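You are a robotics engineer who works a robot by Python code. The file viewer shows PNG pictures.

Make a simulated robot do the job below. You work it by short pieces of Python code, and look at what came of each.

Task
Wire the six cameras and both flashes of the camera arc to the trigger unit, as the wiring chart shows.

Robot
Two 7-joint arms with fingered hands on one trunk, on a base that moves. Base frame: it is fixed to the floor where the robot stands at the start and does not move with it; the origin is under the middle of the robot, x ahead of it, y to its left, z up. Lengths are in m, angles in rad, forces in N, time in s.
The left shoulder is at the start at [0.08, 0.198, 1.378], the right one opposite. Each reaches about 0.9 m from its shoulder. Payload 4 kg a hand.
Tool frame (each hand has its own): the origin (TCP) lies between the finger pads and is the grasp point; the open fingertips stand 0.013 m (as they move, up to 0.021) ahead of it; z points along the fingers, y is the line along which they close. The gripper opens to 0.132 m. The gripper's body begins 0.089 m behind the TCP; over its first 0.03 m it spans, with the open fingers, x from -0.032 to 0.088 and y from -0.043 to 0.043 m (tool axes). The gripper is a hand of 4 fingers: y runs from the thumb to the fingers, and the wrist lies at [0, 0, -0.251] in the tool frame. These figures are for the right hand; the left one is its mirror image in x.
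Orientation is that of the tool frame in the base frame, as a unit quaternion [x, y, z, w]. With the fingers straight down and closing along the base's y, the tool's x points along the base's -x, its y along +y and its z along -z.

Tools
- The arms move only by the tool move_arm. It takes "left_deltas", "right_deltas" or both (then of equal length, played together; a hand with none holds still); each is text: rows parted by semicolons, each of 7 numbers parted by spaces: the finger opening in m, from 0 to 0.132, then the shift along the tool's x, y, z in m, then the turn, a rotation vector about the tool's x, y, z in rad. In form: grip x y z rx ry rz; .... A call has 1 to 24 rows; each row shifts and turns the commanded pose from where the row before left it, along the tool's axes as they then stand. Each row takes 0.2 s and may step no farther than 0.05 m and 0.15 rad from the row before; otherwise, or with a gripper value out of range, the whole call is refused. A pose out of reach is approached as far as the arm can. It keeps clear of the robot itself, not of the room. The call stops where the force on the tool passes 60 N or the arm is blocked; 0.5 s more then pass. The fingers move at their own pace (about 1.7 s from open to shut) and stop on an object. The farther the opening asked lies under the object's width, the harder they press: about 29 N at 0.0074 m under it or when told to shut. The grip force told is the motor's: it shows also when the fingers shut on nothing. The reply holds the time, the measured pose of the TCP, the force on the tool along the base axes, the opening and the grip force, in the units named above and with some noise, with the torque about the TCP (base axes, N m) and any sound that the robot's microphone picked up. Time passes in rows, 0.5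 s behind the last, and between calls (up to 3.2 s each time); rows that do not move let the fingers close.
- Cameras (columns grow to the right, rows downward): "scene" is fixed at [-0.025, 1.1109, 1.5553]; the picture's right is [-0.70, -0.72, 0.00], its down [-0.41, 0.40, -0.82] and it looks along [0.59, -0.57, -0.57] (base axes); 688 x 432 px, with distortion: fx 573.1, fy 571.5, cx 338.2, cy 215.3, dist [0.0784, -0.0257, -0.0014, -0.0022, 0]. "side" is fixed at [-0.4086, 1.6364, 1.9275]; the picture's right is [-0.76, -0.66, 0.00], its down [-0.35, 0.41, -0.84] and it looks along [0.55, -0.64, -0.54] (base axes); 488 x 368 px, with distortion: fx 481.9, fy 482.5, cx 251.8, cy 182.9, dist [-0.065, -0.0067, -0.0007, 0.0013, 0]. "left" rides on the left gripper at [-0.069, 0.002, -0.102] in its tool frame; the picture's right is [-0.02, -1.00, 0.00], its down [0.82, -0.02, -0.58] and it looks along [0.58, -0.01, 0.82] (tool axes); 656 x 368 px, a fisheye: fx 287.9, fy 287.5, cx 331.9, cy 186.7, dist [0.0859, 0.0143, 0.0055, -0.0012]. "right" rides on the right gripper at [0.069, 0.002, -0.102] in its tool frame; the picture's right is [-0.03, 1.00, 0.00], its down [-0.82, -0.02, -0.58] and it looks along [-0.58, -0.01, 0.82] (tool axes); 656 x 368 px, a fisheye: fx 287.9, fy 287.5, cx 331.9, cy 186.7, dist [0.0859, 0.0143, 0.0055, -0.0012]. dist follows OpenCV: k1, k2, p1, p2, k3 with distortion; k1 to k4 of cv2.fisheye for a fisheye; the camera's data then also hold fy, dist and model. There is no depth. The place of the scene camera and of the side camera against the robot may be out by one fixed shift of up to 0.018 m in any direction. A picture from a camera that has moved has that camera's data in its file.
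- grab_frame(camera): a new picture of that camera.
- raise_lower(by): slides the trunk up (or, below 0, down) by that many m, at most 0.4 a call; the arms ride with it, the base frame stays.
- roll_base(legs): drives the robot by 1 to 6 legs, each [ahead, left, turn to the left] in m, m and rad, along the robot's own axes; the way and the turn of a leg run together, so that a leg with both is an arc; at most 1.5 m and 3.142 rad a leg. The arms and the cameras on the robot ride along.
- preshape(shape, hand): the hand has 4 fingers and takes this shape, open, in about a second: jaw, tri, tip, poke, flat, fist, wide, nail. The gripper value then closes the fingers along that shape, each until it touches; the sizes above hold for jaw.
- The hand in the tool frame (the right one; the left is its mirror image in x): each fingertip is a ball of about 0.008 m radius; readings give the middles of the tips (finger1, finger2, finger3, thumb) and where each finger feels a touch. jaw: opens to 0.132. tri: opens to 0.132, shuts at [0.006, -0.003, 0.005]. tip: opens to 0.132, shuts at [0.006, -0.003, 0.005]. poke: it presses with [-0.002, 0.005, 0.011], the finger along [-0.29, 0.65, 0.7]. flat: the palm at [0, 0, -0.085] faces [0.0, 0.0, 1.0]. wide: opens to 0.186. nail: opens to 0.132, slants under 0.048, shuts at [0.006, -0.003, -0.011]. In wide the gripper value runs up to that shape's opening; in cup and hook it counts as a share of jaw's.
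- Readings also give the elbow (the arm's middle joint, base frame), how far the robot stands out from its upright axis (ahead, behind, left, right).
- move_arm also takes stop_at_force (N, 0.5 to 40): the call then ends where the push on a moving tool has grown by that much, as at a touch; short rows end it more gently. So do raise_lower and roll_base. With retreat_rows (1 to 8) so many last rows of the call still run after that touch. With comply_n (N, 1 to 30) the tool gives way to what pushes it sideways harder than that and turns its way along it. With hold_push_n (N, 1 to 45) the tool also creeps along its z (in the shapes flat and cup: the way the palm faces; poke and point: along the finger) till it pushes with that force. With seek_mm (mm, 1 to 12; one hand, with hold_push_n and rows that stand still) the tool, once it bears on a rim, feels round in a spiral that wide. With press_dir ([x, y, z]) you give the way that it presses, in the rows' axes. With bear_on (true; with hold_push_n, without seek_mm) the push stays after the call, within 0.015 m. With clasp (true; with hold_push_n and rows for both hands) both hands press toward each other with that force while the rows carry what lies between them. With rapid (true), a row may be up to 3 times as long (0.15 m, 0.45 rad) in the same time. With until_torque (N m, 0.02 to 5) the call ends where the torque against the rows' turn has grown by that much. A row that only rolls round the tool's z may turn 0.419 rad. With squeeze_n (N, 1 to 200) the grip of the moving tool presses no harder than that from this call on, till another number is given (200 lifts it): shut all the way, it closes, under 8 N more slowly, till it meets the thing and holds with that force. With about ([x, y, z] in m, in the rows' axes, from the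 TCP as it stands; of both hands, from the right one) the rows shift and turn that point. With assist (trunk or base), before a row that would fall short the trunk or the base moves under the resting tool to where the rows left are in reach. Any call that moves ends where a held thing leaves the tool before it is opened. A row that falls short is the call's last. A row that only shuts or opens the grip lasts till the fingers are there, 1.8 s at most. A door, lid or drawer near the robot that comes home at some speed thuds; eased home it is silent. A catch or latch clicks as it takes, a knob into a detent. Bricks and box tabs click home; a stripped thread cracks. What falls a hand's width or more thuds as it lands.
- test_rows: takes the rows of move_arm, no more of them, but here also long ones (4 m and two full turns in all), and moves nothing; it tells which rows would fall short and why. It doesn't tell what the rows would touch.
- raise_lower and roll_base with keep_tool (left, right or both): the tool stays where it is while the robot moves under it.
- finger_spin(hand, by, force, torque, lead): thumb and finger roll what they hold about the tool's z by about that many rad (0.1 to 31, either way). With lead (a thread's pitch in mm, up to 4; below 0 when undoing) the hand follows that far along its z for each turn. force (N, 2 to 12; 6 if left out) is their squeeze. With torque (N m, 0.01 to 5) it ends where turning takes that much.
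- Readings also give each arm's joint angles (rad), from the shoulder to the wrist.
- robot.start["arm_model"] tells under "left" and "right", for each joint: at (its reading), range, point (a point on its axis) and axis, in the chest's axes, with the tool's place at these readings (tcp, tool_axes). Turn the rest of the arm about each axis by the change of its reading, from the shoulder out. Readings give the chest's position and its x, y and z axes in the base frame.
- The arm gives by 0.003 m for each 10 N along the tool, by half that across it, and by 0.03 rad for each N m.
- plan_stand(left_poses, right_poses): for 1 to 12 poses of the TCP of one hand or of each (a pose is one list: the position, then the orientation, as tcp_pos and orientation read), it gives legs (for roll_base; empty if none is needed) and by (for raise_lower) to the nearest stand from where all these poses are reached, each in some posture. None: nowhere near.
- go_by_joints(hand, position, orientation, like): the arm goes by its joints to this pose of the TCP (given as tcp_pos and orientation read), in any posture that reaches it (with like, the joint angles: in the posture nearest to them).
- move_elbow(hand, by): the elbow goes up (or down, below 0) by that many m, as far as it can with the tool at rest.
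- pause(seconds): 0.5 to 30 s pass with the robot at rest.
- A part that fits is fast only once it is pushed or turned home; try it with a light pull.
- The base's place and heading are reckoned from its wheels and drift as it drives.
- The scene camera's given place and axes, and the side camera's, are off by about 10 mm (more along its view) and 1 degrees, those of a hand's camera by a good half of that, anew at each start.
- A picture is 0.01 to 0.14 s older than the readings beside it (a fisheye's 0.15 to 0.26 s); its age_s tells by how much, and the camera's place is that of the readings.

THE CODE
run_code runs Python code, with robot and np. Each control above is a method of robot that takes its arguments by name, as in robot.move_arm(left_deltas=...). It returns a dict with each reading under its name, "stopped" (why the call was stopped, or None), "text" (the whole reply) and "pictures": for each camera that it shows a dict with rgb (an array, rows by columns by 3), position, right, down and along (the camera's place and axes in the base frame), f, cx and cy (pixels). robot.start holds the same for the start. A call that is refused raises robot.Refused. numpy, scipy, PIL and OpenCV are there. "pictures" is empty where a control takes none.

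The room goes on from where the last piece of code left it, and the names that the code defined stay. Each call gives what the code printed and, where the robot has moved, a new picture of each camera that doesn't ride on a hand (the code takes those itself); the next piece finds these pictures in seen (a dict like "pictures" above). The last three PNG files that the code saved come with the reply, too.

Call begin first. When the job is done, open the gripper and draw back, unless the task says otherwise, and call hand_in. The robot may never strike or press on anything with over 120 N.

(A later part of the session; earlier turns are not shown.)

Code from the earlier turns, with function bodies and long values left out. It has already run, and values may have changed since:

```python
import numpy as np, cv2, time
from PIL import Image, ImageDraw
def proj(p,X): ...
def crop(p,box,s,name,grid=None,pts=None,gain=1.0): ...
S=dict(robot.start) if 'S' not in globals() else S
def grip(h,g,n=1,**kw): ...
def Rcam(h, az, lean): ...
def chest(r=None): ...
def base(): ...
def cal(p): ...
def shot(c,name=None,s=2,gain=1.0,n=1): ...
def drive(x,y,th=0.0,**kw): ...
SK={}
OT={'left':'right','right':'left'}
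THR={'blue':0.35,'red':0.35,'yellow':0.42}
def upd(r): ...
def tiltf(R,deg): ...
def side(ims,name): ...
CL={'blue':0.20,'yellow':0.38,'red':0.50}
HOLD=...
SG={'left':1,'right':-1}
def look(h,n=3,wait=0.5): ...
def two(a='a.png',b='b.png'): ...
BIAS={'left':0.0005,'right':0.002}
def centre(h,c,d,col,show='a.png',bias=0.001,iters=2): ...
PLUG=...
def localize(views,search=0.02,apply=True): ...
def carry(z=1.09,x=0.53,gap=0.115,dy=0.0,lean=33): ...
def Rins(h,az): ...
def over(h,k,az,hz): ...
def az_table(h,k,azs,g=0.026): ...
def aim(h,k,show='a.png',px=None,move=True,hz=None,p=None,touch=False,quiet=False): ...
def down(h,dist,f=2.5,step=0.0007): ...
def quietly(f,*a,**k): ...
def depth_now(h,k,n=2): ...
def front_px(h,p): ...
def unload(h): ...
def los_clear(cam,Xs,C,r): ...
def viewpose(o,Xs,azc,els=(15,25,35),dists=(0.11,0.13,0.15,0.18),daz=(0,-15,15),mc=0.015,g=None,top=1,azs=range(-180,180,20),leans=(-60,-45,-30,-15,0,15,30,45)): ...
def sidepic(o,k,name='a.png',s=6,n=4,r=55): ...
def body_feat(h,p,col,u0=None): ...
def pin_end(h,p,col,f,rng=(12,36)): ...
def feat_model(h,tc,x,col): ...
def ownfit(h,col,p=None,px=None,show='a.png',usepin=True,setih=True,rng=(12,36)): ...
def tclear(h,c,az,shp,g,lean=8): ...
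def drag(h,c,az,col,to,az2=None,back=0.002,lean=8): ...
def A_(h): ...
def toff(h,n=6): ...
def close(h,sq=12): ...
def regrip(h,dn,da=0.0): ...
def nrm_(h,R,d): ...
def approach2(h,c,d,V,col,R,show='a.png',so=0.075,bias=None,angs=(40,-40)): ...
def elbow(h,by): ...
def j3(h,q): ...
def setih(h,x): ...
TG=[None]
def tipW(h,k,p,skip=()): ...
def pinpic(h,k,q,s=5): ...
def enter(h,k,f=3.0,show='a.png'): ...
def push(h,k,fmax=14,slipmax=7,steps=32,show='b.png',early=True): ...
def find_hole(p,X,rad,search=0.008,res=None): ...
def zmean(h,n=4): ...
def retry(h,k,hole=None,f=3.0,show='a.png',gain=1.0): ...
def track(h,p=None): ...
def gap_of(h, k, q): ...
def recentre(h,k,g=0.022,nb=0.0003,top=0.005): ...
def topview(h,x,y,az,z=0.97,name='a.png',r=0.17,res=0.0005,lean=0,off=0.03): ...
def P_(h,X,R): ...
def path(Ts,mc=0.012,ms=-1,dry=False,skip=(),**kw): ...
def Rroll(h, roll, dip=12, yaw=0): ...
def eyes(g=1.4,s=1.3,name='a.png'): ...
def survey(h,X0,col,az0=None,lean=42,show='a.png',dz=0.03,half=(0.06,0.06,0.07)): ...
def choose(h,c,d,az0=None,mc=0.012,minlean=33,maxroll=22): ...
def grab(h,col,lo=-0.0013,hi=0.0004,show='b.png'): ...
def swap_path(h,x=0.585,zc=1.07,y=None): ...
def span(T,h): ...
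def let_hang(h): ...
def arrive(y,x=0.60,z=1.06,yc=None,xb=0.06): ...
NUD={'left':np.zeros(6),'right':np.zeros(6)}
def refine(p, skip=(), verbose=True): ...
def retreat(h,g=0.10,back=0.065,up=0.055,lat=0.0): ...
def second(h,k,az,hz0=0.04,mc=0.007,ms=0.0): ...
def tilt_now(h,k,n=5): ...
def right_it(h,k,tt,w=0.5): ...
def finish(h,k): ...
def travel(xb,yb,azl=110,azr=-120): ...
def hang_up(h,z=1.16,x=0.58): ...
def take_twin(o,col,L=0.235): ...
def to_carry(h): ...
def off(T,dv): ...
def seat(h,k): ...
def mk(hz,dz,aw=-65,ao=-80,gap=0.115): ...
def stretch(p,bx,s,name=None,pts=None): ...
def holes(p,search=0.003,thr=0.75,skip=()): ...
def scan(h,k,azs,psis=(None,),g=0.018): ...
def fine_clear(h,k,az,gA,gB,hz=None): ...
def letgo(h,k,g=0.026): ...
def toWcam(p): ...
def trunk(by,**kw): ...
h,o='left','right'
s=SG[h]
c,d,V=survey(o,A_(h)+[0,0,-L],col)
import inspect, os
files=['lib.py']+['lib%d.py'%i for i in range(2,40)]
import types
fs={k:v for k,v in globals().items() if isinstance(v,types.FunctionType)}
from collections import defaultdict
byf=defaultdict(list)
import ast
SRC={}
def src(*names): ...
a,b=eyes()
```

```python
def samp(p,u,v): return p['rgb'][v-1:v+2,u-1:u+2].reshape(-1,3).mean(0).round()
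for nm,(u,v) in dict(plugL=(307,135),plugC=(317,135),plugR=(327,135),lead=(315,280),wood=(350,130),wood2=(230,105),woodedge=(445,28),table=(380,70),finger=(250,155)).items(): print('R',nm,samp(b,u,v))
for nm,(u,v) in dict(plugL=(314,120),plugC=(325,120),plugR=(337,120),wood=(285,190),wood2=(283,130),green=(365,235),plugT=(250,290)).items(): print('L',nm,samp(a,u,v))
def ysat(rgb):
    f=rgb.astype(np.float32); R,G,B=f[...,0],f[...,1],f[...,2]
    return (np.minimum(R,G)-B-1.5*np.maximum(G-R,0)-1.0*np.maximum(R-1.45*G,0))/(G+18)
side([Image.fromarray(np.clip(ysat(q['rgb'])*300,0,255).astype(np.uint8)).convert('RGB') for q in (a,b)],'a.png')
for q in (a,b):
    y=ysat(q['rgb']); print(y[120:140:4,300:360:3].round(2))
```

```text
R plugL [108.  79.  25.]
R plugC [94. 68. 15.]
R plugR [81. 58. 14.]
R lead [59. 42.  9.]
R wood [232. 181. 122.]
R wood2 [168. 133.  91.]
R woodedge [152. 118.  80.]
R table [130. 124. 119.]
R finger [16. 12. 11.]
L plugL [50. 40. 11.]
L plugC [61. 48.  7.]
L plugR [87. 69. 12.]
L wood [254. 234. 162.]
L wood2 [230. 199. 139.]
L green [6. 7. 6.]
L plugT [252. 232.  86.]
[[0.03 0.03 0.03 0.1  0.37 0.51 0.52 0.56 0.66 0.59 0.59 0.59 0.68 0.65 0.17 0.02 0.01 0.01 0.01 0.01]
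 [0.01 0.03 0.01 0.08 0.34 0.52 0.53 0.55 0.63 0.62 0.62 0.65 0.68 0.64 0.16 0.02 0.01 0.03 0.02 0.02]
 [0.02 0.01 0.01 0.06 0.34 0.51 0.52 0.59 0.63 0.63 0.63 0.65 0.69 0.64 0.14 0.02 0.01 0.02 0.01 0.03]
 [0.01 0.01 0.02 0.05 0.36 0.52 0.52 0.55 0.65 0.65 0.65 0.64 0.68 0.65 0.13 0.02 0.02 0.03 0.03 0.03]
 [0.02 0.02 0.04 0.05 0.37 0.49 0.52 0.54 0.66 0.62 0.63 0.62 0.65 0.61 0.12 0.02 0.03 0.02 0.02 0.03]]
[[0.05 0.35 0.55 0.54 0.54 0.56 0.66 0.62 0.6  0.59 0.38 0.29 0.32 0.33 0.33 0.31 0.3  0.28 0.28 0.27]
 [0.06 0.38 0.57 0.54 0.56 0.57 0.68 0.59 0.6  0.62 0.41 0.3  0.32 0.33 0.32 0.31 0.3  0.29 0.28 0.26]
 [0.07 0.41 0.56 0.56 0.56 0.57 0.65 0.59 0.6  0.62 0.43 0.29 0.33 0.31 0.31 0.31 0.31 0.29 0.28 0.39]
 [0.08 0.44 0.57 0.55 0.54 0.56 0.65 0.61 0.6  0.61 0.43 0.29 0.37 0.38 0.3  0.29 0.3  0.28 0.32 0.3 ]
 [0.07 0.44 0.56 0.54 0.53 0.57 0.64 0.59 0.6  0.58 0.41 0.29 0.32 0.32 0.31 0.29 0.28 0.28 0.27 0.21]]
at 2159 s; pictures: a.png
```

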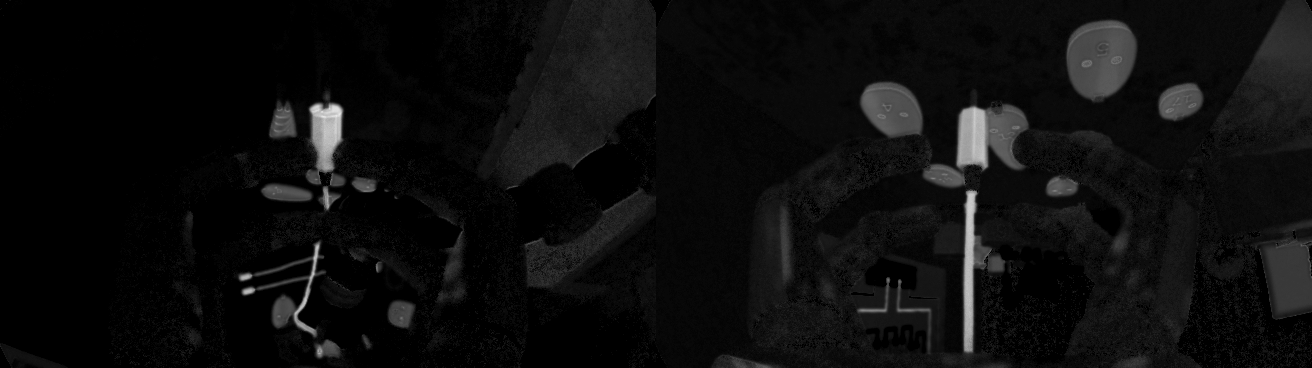

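```python
code='''
YN=[True]
def ysat(rgb):
    f=rgb.astype(np.float32); R,G,B=f[...,0],f[...,1],f[...,2]
    return (np.minimum(R,G)-B-1.5*np.maximum(G-R,0)-1.0*np.maximum(R-1.45*G,0))/(G+18)
def colness(rgb,col):
    f=rgb.astype(np.float32); R,G,B=f[...,0],f[...,1],f[...,2]; s=f.sum(-1)/3+25
    if col=='blue': return (B-R)/s
    if col=='red': return (R-1.6*G+0.6*B-0.35*np.abs(G-B))/s
    if col=='yellow': return ysat(rgb)
def chroma(rgb,col):
    f=rgb.astype(np.float32); R,G,B=f[...,0],f[...,1],f[...,2]
    if col=='blue': return B-R
    if col=='red': return R-(G+B)/2
    if col=='yellow':
        lin=(R+G)/2-B
        if not YN[0]: return lin
        y=ysat(rgb); wood=(y>0.2)&(y<0.40)&(lin>35)
        return np.where(wood,0,np.minimum(lin,160*np.maximum(y-0.1,0)))
'''
open('lib40.py','w').write(code); exec(code); THR['yellow']=0.43; col='yellow'
print(h,o,c,d)
c,d,n_=centre(o,c,d,col,'a.png',BIAS[o])
```

```text
left right [0.6088 0.1545 0.9409] [ 0.0244 -0.0033 -0.9997]
to do: y 0.0002 axial 0.0001 n 0.0014 | psi 33 [0.16]
at 2160 s; pictures: scene, side, a.png
```

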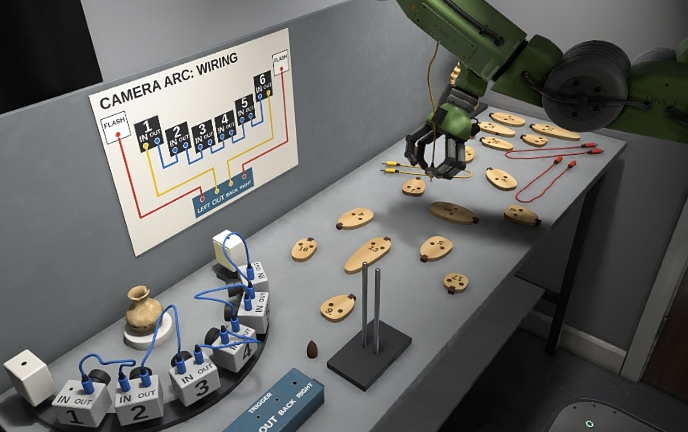

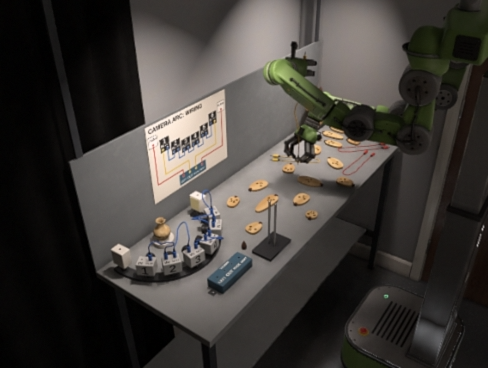

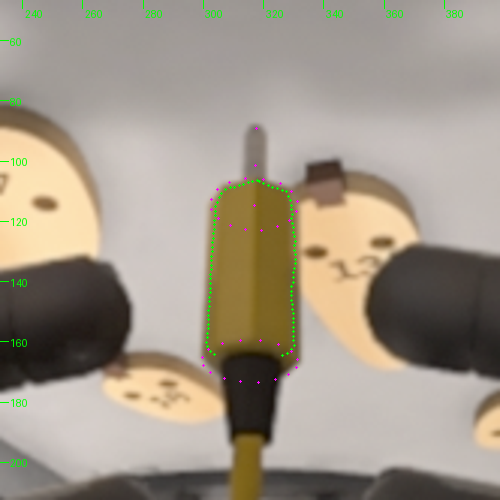

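```python
x=grab(o,col); print(A_('left'),A_('right'))
def swap_long(h,L,zh,x=0.60,zl=0.955):
    o=OT[h]; s=SG[h]; y=base()[1]+s*0.04; Ro=lambda l:tiltf(Rcam(o,-s*90,l),6); D=L-0.085; zo=A_(o)[2]; zt=zl+D; zc=(zh+zo)/2
    return [{h:P_(h,[x-0.02,y+s*0.03,zh-0.07],Rroll(h,0)),o:P_(o,[x+0.03,y-s*0.06,zo+0.07],Ro(38))},{h:P_(h,[x-0.035,y+s*0.035,zc],Rroll(h,10)),o:P_(o,[x+0.05,y-s*0.085,zc],Ro(45))},{h:P_(h,[x-0.045,y+s*0.03,zc-0.07],Rroll(h,45)),o:P_(o,[x+0.06,y-s*0.07,zc+0.05],Ro(48))},{h:P_(h,[x-0.045,y+s*0.02,zl+0.06],Rroll(h,90)),o:P_(o,[x+0.06,y-s*0.06,zt-0.03],Ro(50))},{h:P_(h,[x-0.03,y+s*0.015,zl+0.025],Rroll(h,135)),o:P_(o,[x+0.05,y-s*0.06,zt-0.01],Ro(50))},{h:P_(h,[x-0.01,y+s*0.01,zl],Rroll(h,180,dip=10)),o:P_(o,[x+0.015,y-s*0.06,zt],Ro(50))}]
Ts=swap_long(h,0.42,1.36); path(Ts,dry=True); print([round(span(T,h),3) for T in Ts],CL[col])
```

```text
held True ff 12.0 touch n,x,z mm [0.5 0.9 0.5]
held True ff 11.7 touch n,x,z mm [-0.5  0.3  1.3]
(body only psi 29.0) right own: psi 31.9 side -0.4 s 4.4 n -0.9 y -1.3 | vf 111.7 vb 166.3 w 25.6 26.5 end [312.1  91.6] sc 0.41 res [-2.2  0.3  0.4  0.5 -0.9  0.5]
[0.6017 0.1561 1.3595] [0.6061 0.1511 0.9462]
0 [0.1282, 'table', 0.0, -0.03] {'left': array([ 0.24, -0.05,  1.38,  0.6 ,  2.34, -2.37,  1.2 ]), 'right': array([-0.08,  0.16,  0.67,  1.01,  1.33, -2.02, -2.3 ])}
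1 [0.0789, 'other', 0.0, 0.0996] {'left': array([ 0.25, -0.1 ,  1.12,  0.64,  2.23, -2.32,  0.71]), 'right': array([ 0.02,  0.26,  0.9 ,  0.89,  1.69, -2.33, -2.02])}
2 [0.0854, 'other', 0.0001, 0.1001] {'left': array([ 0.24, -0.01,  0.83,  0.71,  2.16, -2.26, -0.06]), 'right': array([ 0.01,  0.34,  0.94,  0.82,  1.76, -2.36, -1.94])}
3 [0.1323, 'other', 0.0002, 0.0192] {'left': array([ 0.21,  0.14,  0.53,  0.76,  2.09, -2.17, -1.01]), 'right': array([-0.  ,  0.41,  1.02,  0.75,  1.85, -2.41, -1.82])}
4 [0.1168, 'table', 0.0002, -0.005] {'left': array([ 0.19,  0.27,  0.32,  0.78,  2.05, -2.12, -1.87]), 'right': array([-0.  ,  0.4 ,  1.09,  0.74,  1.9 , -2.46, -1.75])}
5 [0.0774, 'table', 0.0002, -0.0251] {'left': array([ 0.18,  0.43,  0.11,  0.72,  2.05, -2.08, -2.78]), 'right': array([-0.  ,  0.25,  1.25,  0.8 ,  1.98, -2.54, -1.63])}
[np.float64(0.242), np.float64(0.14), np.float64(0.206), np.float64(0.297), np.float64(0.332), np.float64(0.355)] 0.385
at 2181 s; pictures: scene, side, b.png
```

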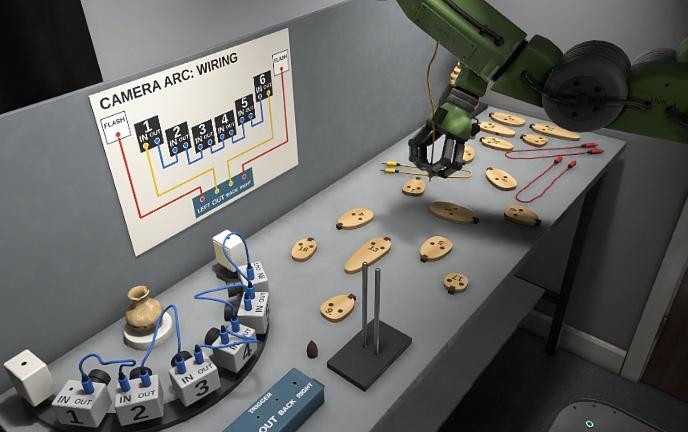

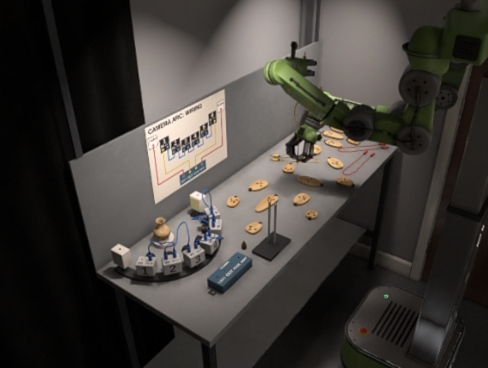

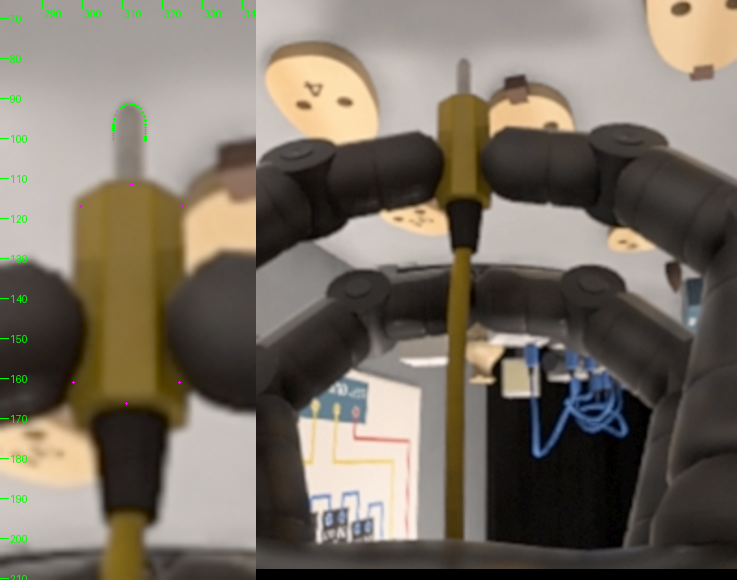

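```python
Ts=swap_long(h,0.395,1.36); print([round(span(T,h),3) for T in Ts])
path(Ts[:3]); a,b=eyes()
```

```text
[np.float64(0.242), np.float64(0.14), np.float64(0.206), np.float64(0.274), np.float64(0.308), np.float64(0.33)]
path ok ff 12.0 12.2 True True
at 2188 s; pictures: scene, side, a.png
```

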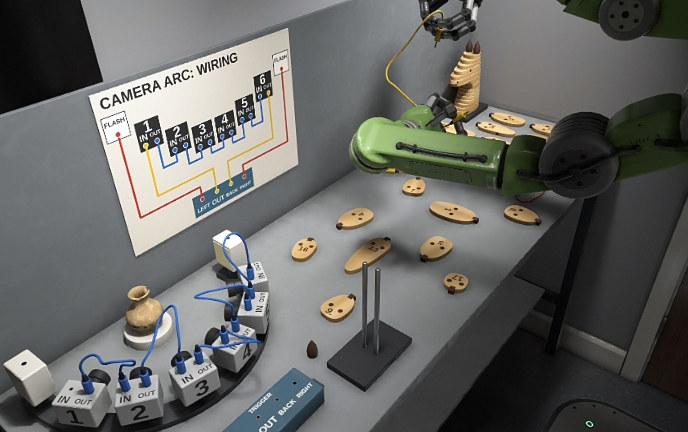

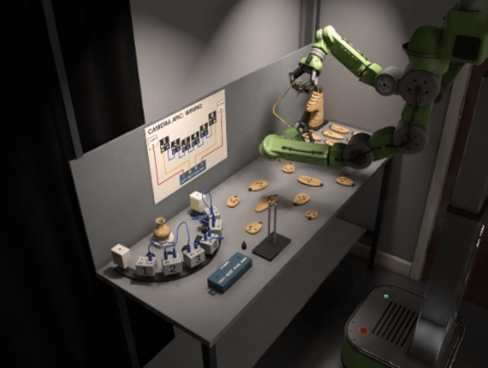

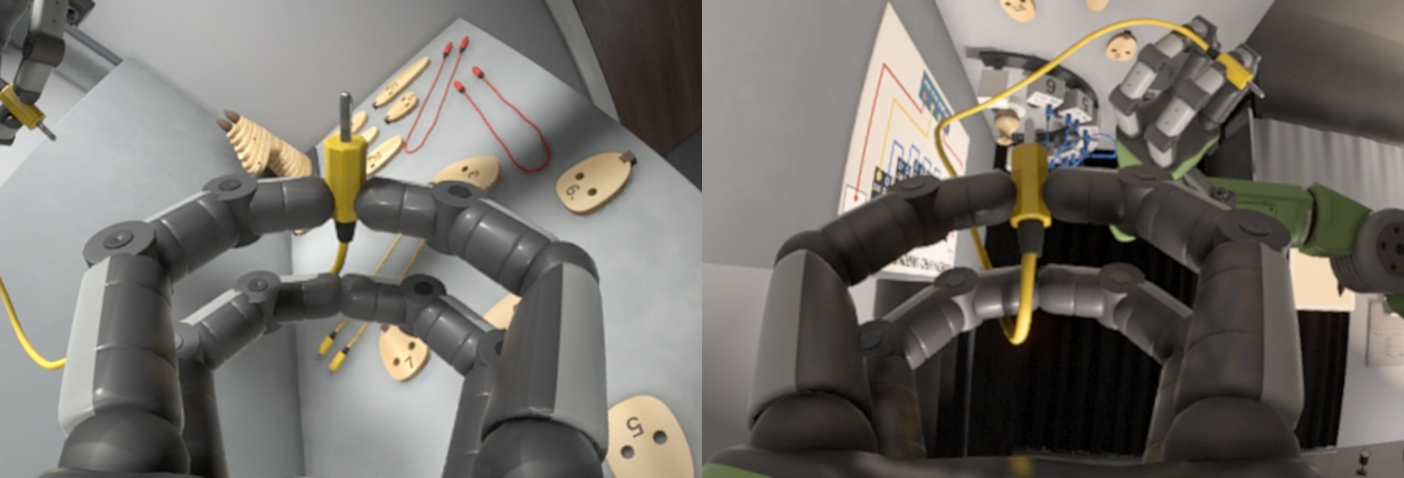

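```python
path(Ts[3:]); a,b=eyes()
```

```text
path ok ff 11.9 11.9 True True
at 2196 s; pictures: scene, side, a.png
```

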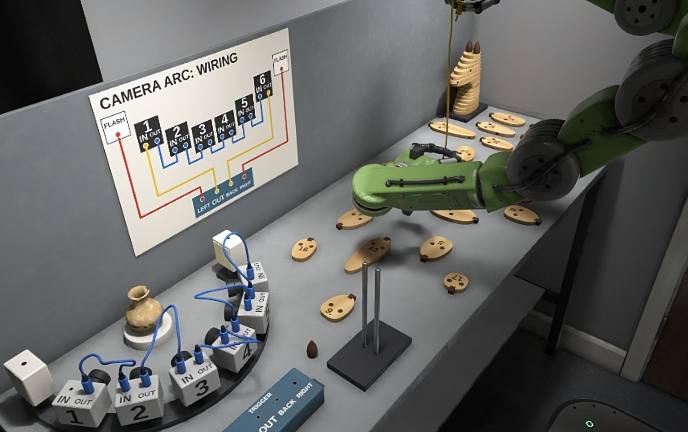

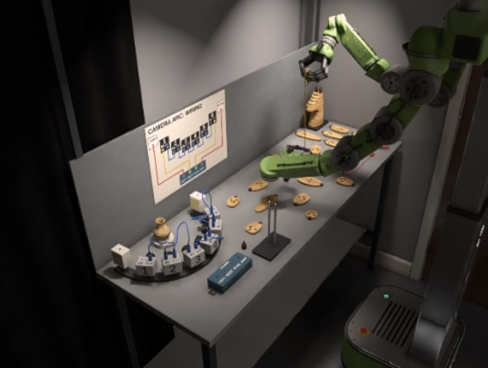

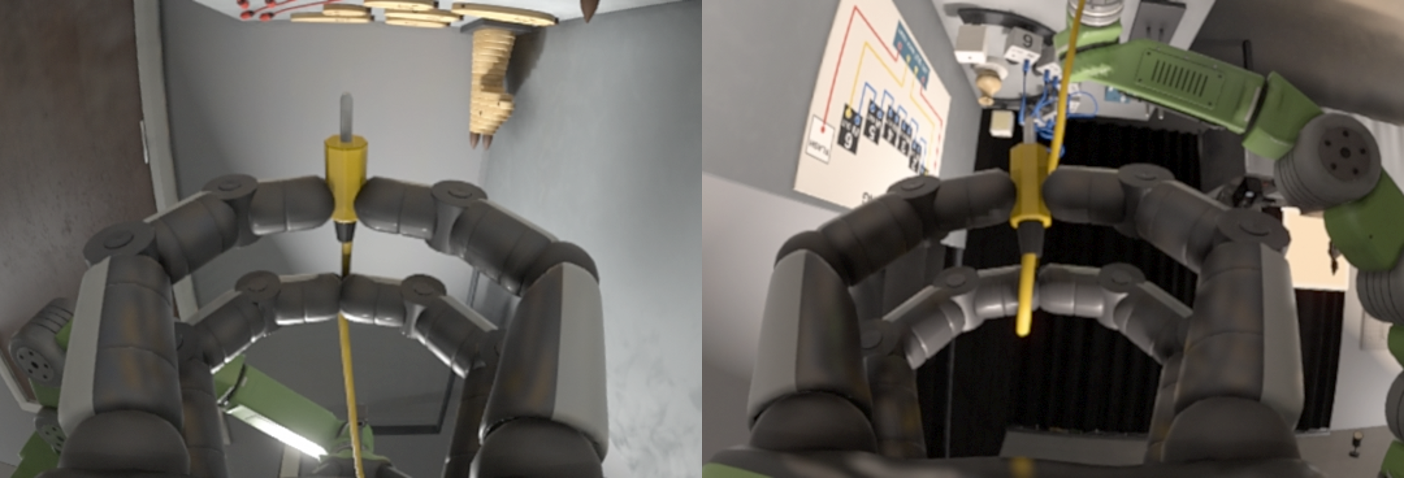

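```python
X=let_hang(h); print(X,A_(o))
c,d,V=survey(h,X+[0.0,-s*0.005,0],col)
```

```text
[0.5918 0.1478 0.9565] [0.614  0.0788 1.2652]
found [0.6158 0.1242 0.9525] thick 0.0047 5
[0.6166 0.1231 0.9495] [ 0.1339  0.1028 -0.9856] tilt 10 az 38 [0.33, 0.13, 0.32] 3
at 2211 s; pictures: scene, side, a.png
```

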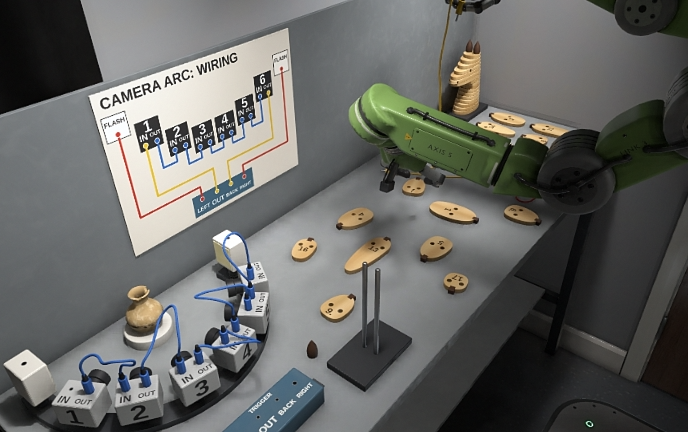

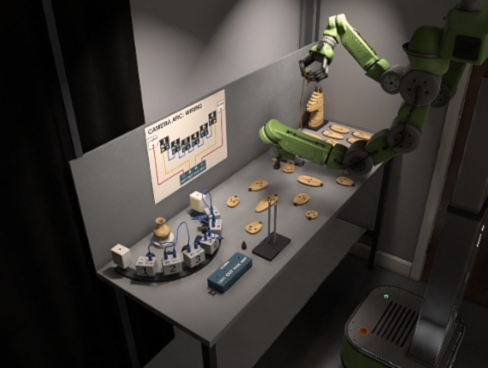

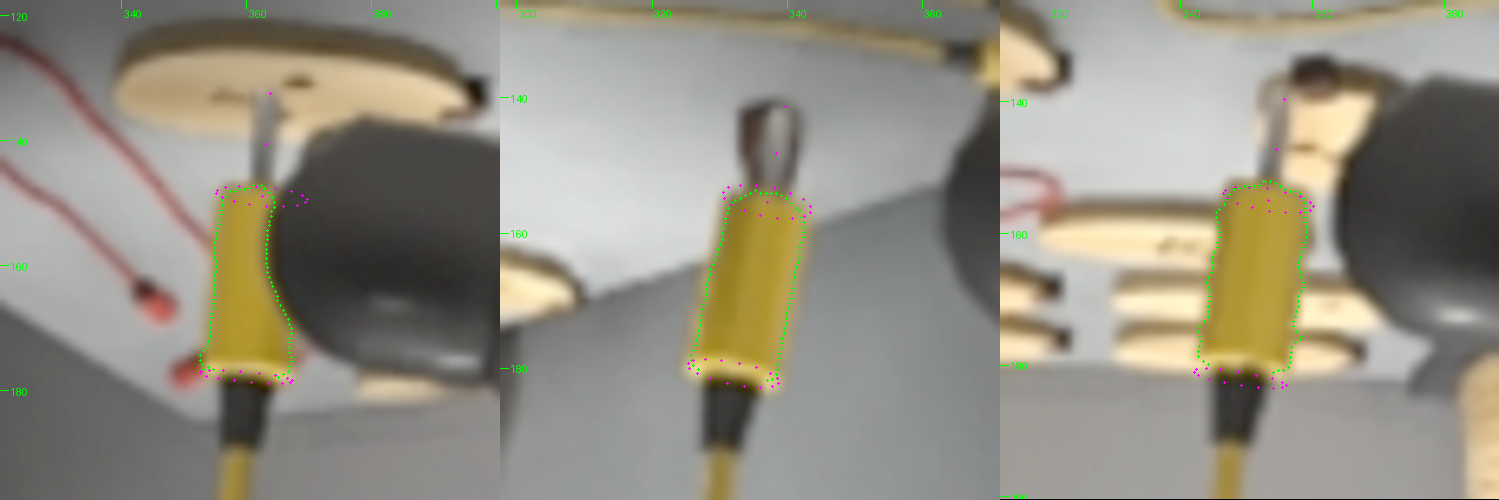

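```python
code='''
def chroma(rgb,col):
    f=rgb.astype(np.float32); R,G,B=f[...,0],f[...,1],f[...,2]
    if col=='blue': return B-R
    if col=='red': return R-(G+B)/2
    if col=='yellow':
        lin=(R+G)/2-B
        if not YN[0]: return lin
        y=ysat(rgb); wood=((y>0.17)&(y<0.40)&(lin>35)).astype(np.uint8); k=3 if rgb.shape[1]==656 or min(rgb.shape[:2])<20 else 11
        wood=cv2.morphologyEx(wood,cv2.MORPH_OPEN,cv2.getStructuringElement(cv2.MORPH_ELLIPSE,(k,k)))>0
        return np.where(wood,0,np.minimum(lin,170))
'''
open('lib41.py','w').write(code); exec(code)
c,d,n_=approach2(h,c,d,V,col,choose(h,c,d),angs=())
x=grab(h,col); two()
```

```text
grasp da 45 psi 33 lean 34 roll -10 clear 0.107
[0.6167 0.1241 0.9497] [ 0.1224  0.1113 -0.9862] [0.27, 0.19, 0.27, 0.13, 0.13] [[0.1, 0.1, -0.4], [0.4, 0.9, -1.1], [0.3, -0.2, 1.0], [-0.4, -0.4, 0.2], [0.2, 0.0, 0.5]]
to do: y -0.0004 axial 0.0013 n -0.0013 | psi 33 [0.14]
held True ff 5.5 touch n,x,z mm [ 1.9  1.8 -0.6]
held True ff 12.4 touch n,x,z mm [-1.6 -0.   2.9]
held True ff 5.2 touch n,x,z mm [0.2 0.5 0.3]
(body only psi 29.8) left own: psi 26.8 side 11.1 s 2.9 n 0.6 y 0.5 | vf 115.2 vb 171.8 w 51.3 27.4 end [310.7 100.9] sc 0.37 res [ 3.4 -0.3 -0.5  0.1  0.  -0.1]
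at 2251 s; pictures: scene, side, a.png
```

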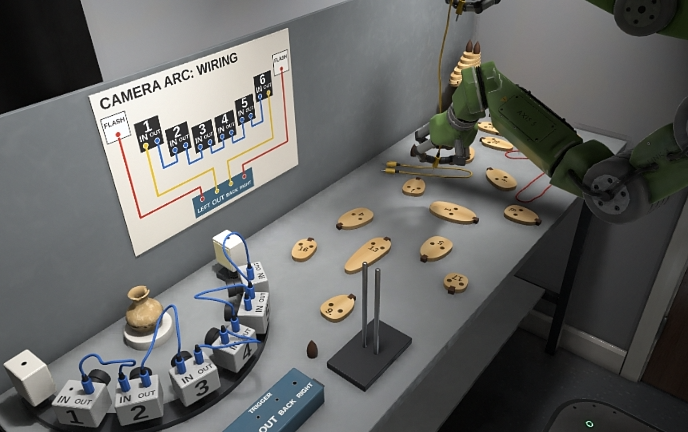

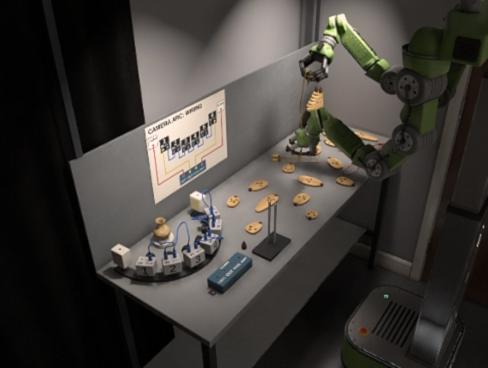

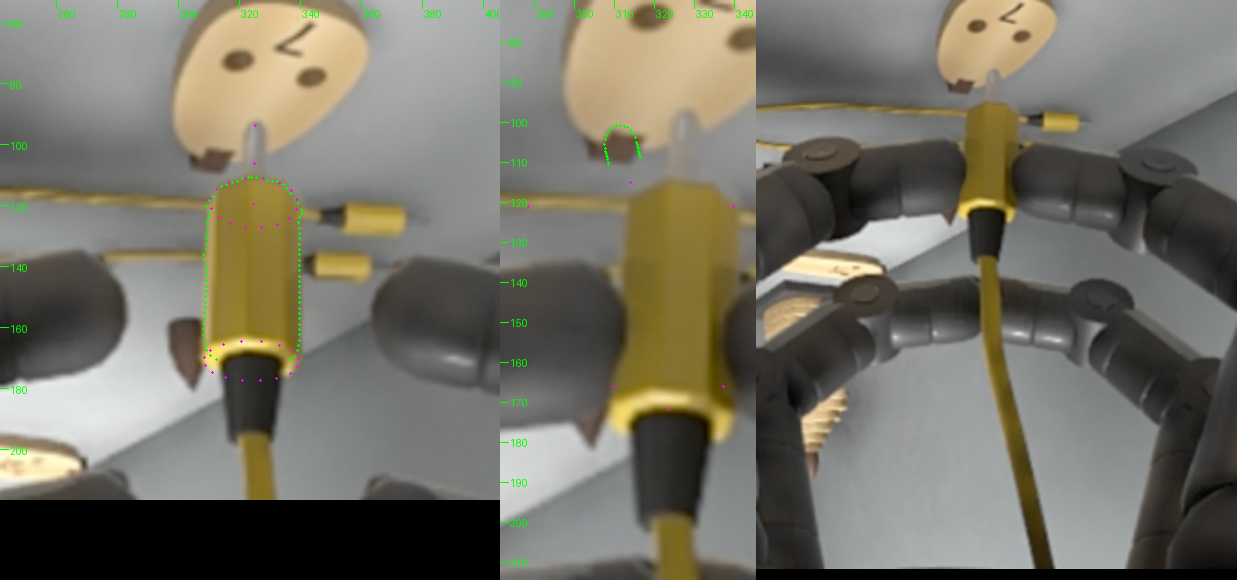

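```python
grip('left',0.0,n=5,squeeze_n=12); print(S['left_finger_force'],toff('left',3))
def to_carry_long(h,gap=0.26,z=1.17):
    o=OT[h]; s=SG[h]; yb=base()[1]
    return [{h:P_(h,[0.60,yb+s*0.085,1.02],Rcam(h,s*100,35)),o:P_(o,[0.60,yb-s*0.06,1.24],Rcam(o,-s*93,45))},
            {h:P_(h,[0.58,yb+s*0.12,1.10],Rcam(h,s*97,35)),o:P_(o,[0.58,yb-s*0.11,1.20],Rcam(o,-s*95,40))},carry(z=z,x=0.55,gap=gap)]
Ts=to_carry_long(h); path(Ts,dry=True); path(Ts,ms=0.0)
upd(robot.pause(seconds=0.6)); YN[0]=True
ims=[ownfit(hh,col,show=None)[1] for hh in HOLD]; a,b=eyes(name='b.png'); side(ims,'a.png')
```

```text
5.7 (np.float64(2.770947216682192e-05), np.float64(0.0002500000000000002), np.float64(0.0004333333333333342))
0 [0.1121, 'other', 0.0001, 0.0001] {'left': array([ 0.02,  0.09,  0.62,  1.25,  1.43, -2.25, -1.99]), 'right': array([ 0.04,  0.14,  1.33,  0.74,  2.  , -2.65, -1.55])}
1 [0.1709, 'other', 0.0002, 0.0782] {'left': array([ 0.1 , -0.01,  0.94,  1.17,  1.79, -2.65, -1.69]), 'right': array([ 0.12, -0.03,  1.41,  0.79,  2.  , -2.76, -1.55])}
2 [0.1715, 'other', 0.0, 0.1054] {'left': array([ 0.1 ,  0.09,  1.21,  0.86,  1.96, -2.86, -1.51]), 'right': array([ 0.11,  0.07,  1.28,  0.79,  1.88, -2.79, -1.6 ])}
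path ok ff 8.2 12.1 True True
(body only psi 32.8) left own: psi 28.9 side -0.1 s 3.3 n 0.6 y -0.9 | vf 113.9 vb 172.0 w 25.6 29.1 end [327.1  97.9] sc 0.35 res [ 2.9 -0.3 -0.4  0.2 -0.3  0. ]
(body only psi 32.8) right own: psi 33.6 side -1.2 s 4.2 n -0.9 y -1.3 | vf 110.5 vb 167.2 w 24.8 26.8 end [311.2  90.6] sc 0.46 res [-0.5  0.1  0.2 -0.4  0.7 -0.2]
at 2261 s; pictures: scene, side, b.png, a.png
```

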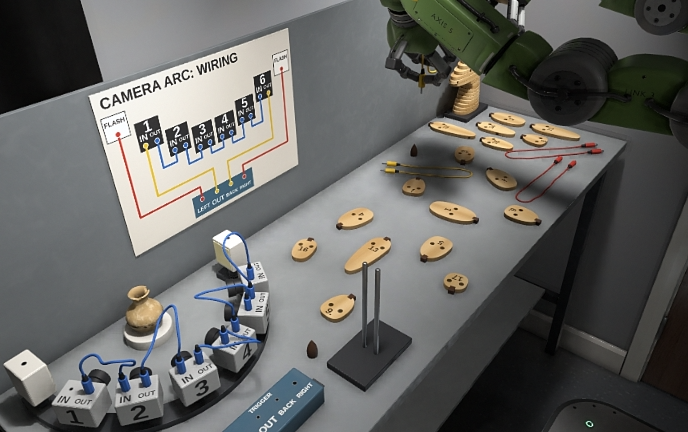

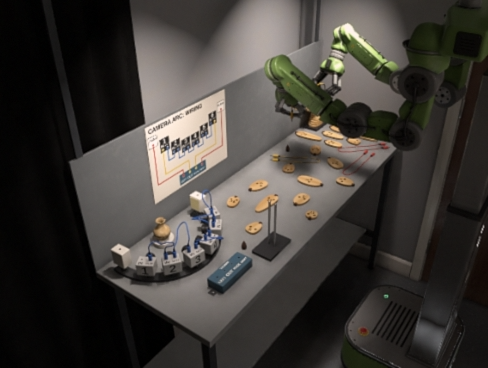

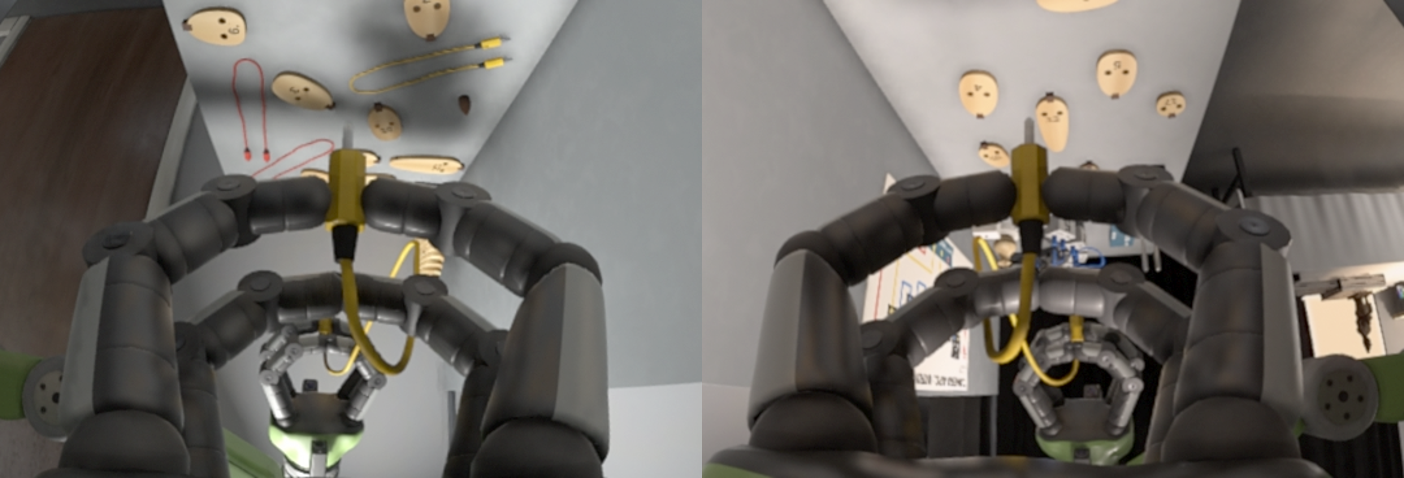

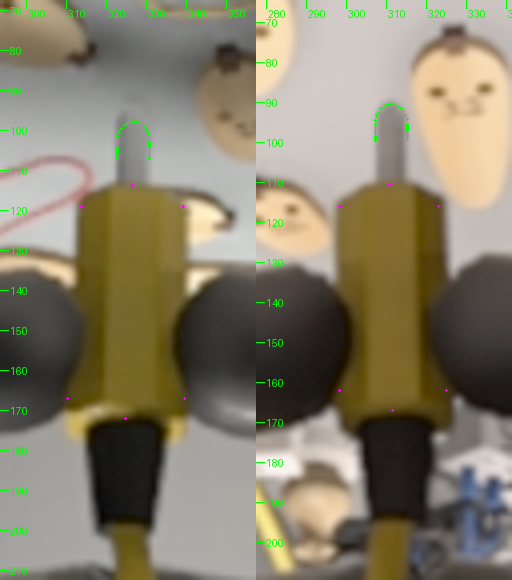

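```python
print(base(),chest()[0])
drive(0.06,0.83); NUD['left'][:]=0; NUD['right'][:]=0; TG[0]=None
path([{'left':P_('left',[0.62,0.96,1.10],Rcam('left',100,24)),'right':P_('right',[0.58,0.70,1.12],Rcam('right',-95,24))}],ms=0.0)
a=look('left'); b=shot('right',n=3); localize([a,b])
side([crop(q,(60,0,600,368),1.3,None,gain=1.3,pts=proj(cal(q),np.array([SK[k] for k in SK if k not in PLUG]))) for q in (a,b)],'a.png')
print(S['left_finger_force'],S['right_finger_force'])
```

```text
[0.0499 0.0981 0.0048] [0.0534 0.0983 1.4326]
base [0.0602 0.8323 0.0008] None
path ok ff 8.6 12.2 True True
coarse shift [ 0.005   0.0045 -0.    ] score 3.19
holes 8 rms mm 1.32 base [0.0648 0.8367 0.0023]
7.9 12.5
at 2269 s; pictures: scene, side, a.png
```

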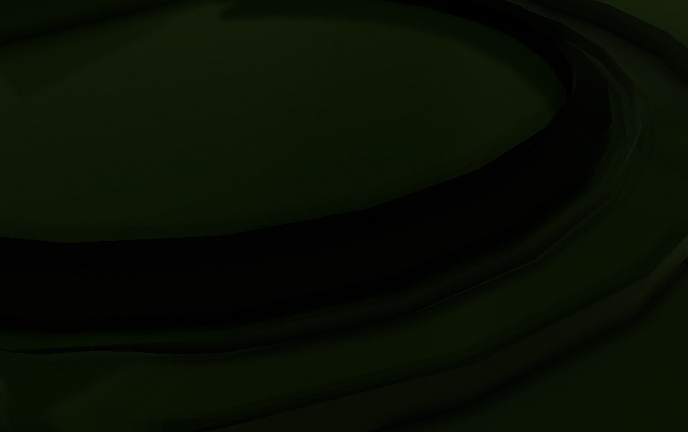

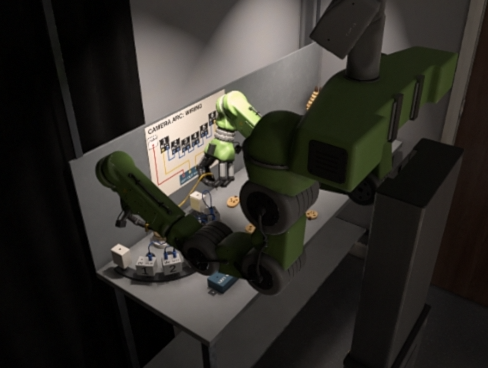

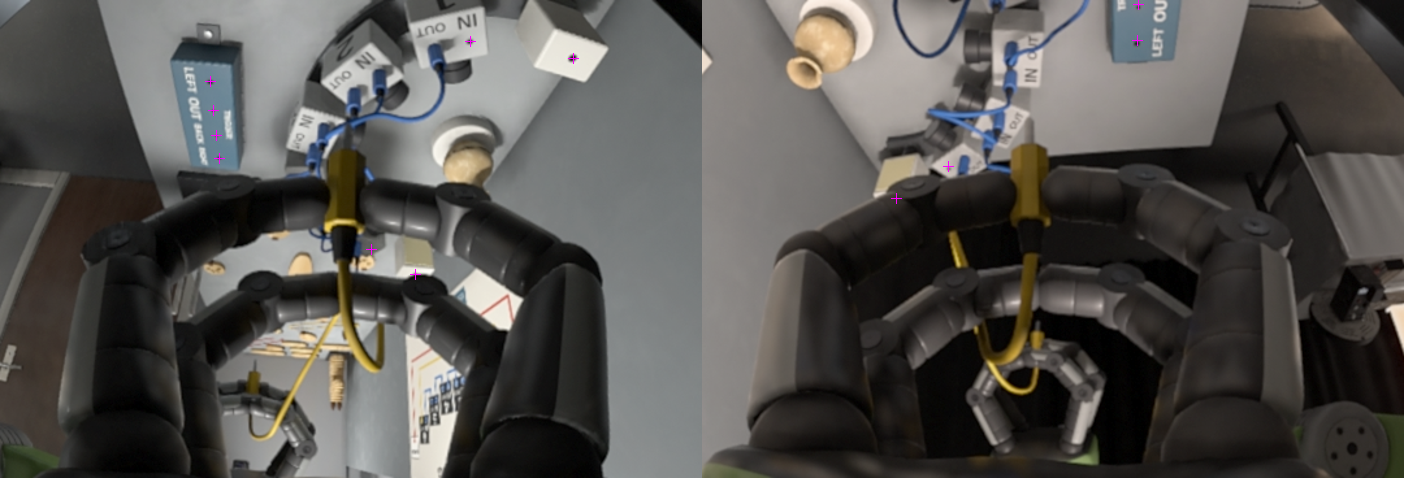

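```python
h='left'; o='right'; k='1I'; YN[0]=False
grip('left',0.0,n=4,squeeze_n=12); print(S['left_finger_force'])
ims=[ownfit(hh,col,show=None)[1] for hh in HOLD]; side(ims,'a.png')
az_table(h,k,(150,160,170,180,190,200,210))
for az in (160,170,180,190,200): print(az,fine_clear(h,k,az,0.012,0.0),fine_clear(h,k,az,0.026,0.026))
```

```text
8.8
(body only psi 32.5) left own: psi 31.8 side 1.6 s 3.5 n 0.5 y 0.4 | vf 114.6 vb 172.7 w 20.6 22.9 end [322.1  95.3] sc 0.46 res [ 0.4 -0.1 -0.1  0.  -0.1  0.1]
   REJECTED
(body only psi 32.7) right own: psi 34.2 side -0.7 s 4.3 n -0.9 y -1.5 | vf 110.5 vb 167.1 w 26.4 20.3 end [311.3  89.8] sc 0.41 res [-1.   0.2  0.3 -0.1  0.2  0.2]
az 150 clear -0.0003 p1O | top 0.0068 cam1 | sight 0.018 | ik 0.0000 q5-7 [ 0.57 -1.3  -1.66]
az 160 clear 0.0036 p1O | top 0.0068 cam1 | sight 0.016 | ik 0.0000 q5-7 [ 0.46 -1.27 -1.43]
az 170 clear 0.0062 FL | top 0.0068 cam1 | sight 0.012 | ik 0.0001 q5-7 [ 0.34 -1.25 -1.2 ]
az 180 clear 0.0083 FL | top 0.0068 cam1 | sight 0.008 | ik 0.0000 q5-7 [ 0.22 -1.26 -0.96]
az 190 clear 0.0115 FL | top 0.0068 cam1 | sight 0.004 | ik 0.0000 q5-7 [ 0.13 -1.29 -0.71]
az 200 clear 0.0109 FL | top 0.0068 cam1 | sight -0.001 | ik 0.0000 q5-7 [ 0.05 -1.33 -0.47]
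az 210 clear 0.0060 FL | top 0.0068 cam1 | sight -0.003 | ik 0.0001 q5-7 [-0.01 -1.38 -0.24]
160 2.5p1O 3.9p1O
170 6.6p1O 8.0p1O
180 10.1p1O 11.8p1O
190 13.1p1O 15.4p1O
200 15.6p1O 18.7p1O
at 2271 s; pictures: scene, side, a.png
```

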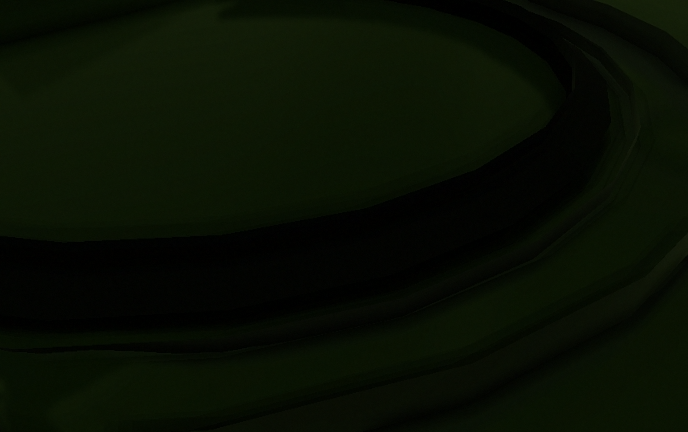

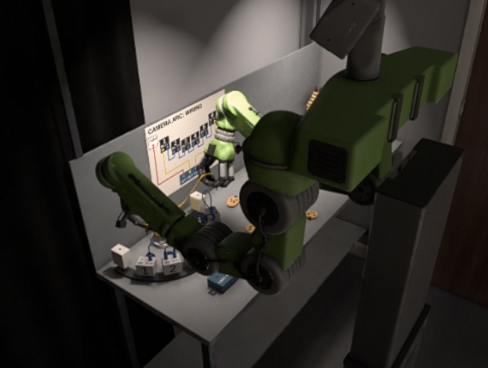

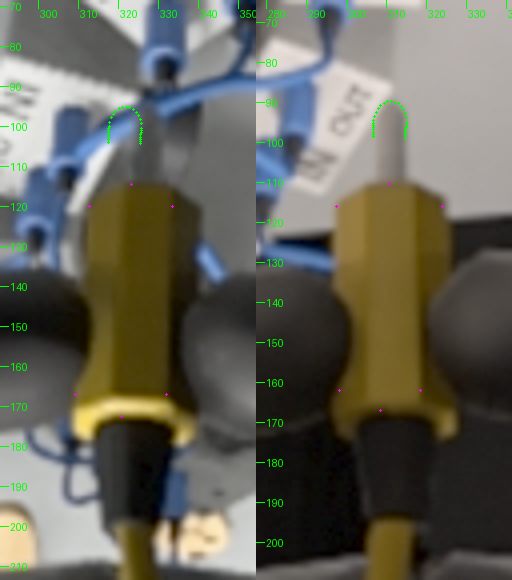

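```python
code=SRC['body_feat'][1].replace("r=ch[v-1:v+2].mean(0);","r=chr_[v-1:v+2].mean(0);").replace("    out=[vf,vb]\n","    out=[vf,vb]; chr_=ch if col=='blue' else np.clip(colness(p['rgb'],col),0,CAP[col])*100\n")
code="CAP={'yellow':0.55,'red':0.9}\n"+code
open('lib42.py','w').write(code); exec(code)
ims=[ownfit(hh,col,show=None)[1] for hh in HOLD]
az=180
def both(h,k,az,hz,Xo,azo,lo=33,dv=(0,0,0)):
    p,R=over(h,k,az,hz); o=OT[h]; return {h:(p+np.array(dv,float),R),o:P_(o,Xo,Rcam(o,azo,lo))}
Ts=[{'left':P_('left',[0.68,0.97,1.08],Rcam('left',140,30)),'right':P_('right',[0.66,0.72,1.14],Rcam('right',-85,30))},
    both(h,k,az,0.10,[0.72,0.73,1.14],-75,dv=(0,0.05,0))]
path(Ts,dry=True); path(Ts,ms=0.0); a,b=eyes()
```

```text
(body only psi 32.5) left own: psi 36.3 side -2.7 s 4.1 n 0.2 y -0.3 | vf 114.5 vb 172.6 w 23.4 23.9 end [329.2  91.1] sc 0.40 res [-2.2  0.3  0.4 -0.   0.2  0.2]
   REJECTED
(body only psi 32.7) right own: psi 34.1 side -1.6 s 4.3 n -0.9 y -1.2 | vf 110.5 vb 167.1 w 25.8 29.3 end [311.   89.9] sc 0.41 res [-1.   0.2  0.3 -0.1  0.3 -0.1]
0 [0.1362, 'panel', 0.0, 0.0931] {'left': array([-0.  ,  0.06,  0.88,  1.09,  0.97, -1.97, -1.54]), 'right': array([ 0.05,  0.36,  1.  ,  0.61,  1.63, -2.6 , -1.99])}
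1 [0.0781, 'panel', 0.0001, 0.058] {'left': array([-0.13,  0.18,  0.72,  0.97,  0.42, -1.63, -0.95]), 'right': array([ 0.04,  0.88,  0.46,  0.45,  1.55, -2.47, -2.31])}
path ok ff 8.9 11.6 True True
at 2277 s; pictures: scene, side, a.png
```

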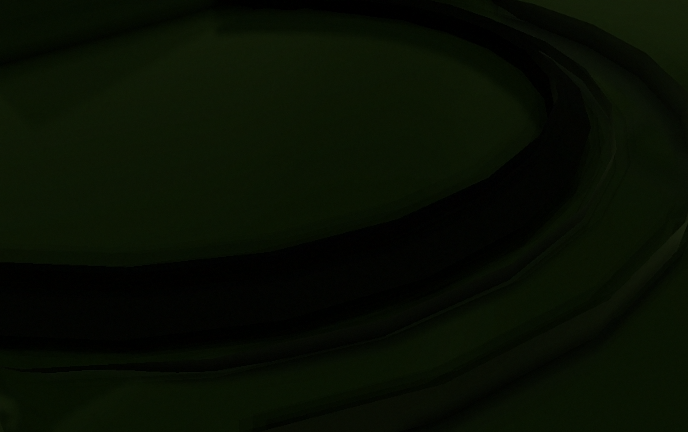

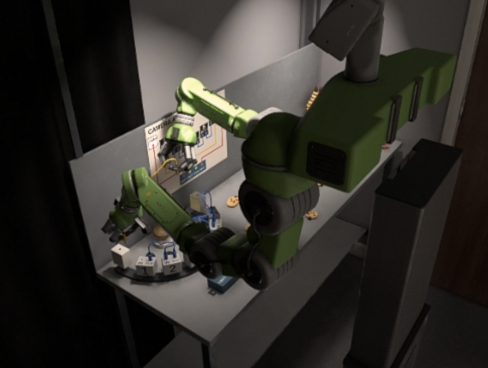

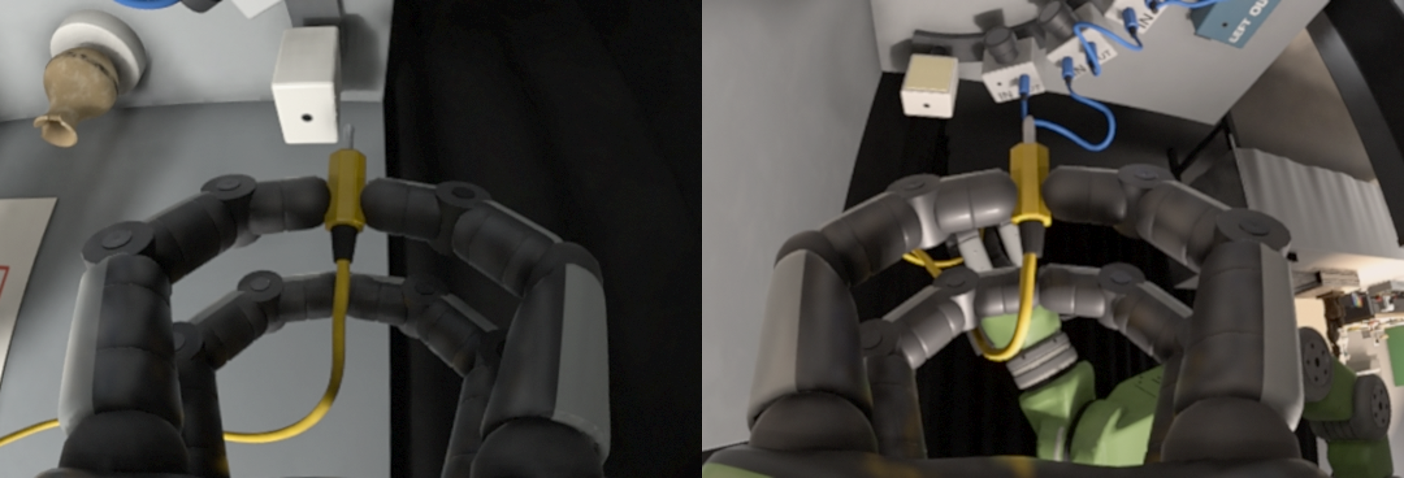

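```python
x,im=ownfit(h,col,show=None)
T1=both(h,k,az,0.022,[0.72,0.75,1.10],-75,dv=(0,0.075,0)); T2=both(h,k,az,0.018,[0.72,0.72,1.10],-75,dv=(0,0.0,0))
path([T1,T2],dry=True)
path([T1],ms=0.0,mc=0.007); a=look(h,n=3); side([im,crop(a,(60,0,600,368),1.4,None,gain=1.4)],'a.png')
```

```text
(body only psi 31.2) left own: psi 31.9 side -1.0 s 3.9 n 0.3 y -0.8 | vf 114.6 vb 171.9 w 26.7 32.0 end [328.   94.8] sc 0.31 res [-0.4  0.1  0.2  0.  -0.1 -0. ]
0 [0.0411, 'r1O', 0.0002, 0.035] {'left': array([-0.08,  0.14,  0.59,  0.96,  0.35, -1.34, -1.11]), 'right': array([ 0.01,  0.85,  0.4 ,  0.48,  1.45, -2.34, -2.41])}
1 [0.0148, 'r1O', 0.0, 0.0418] {'left': array([-0.23,  0.2 ,  0.56,  0.91,  0.25, -1.32, -0.94]), 'right': array([ 0.06,  0.86,  0.4 ,  0.46,  1.47, -2.38, -2.43])}
path ok ff 8.2 11.6 True True
at 2280 s; pictures: scene, side, a.png
```

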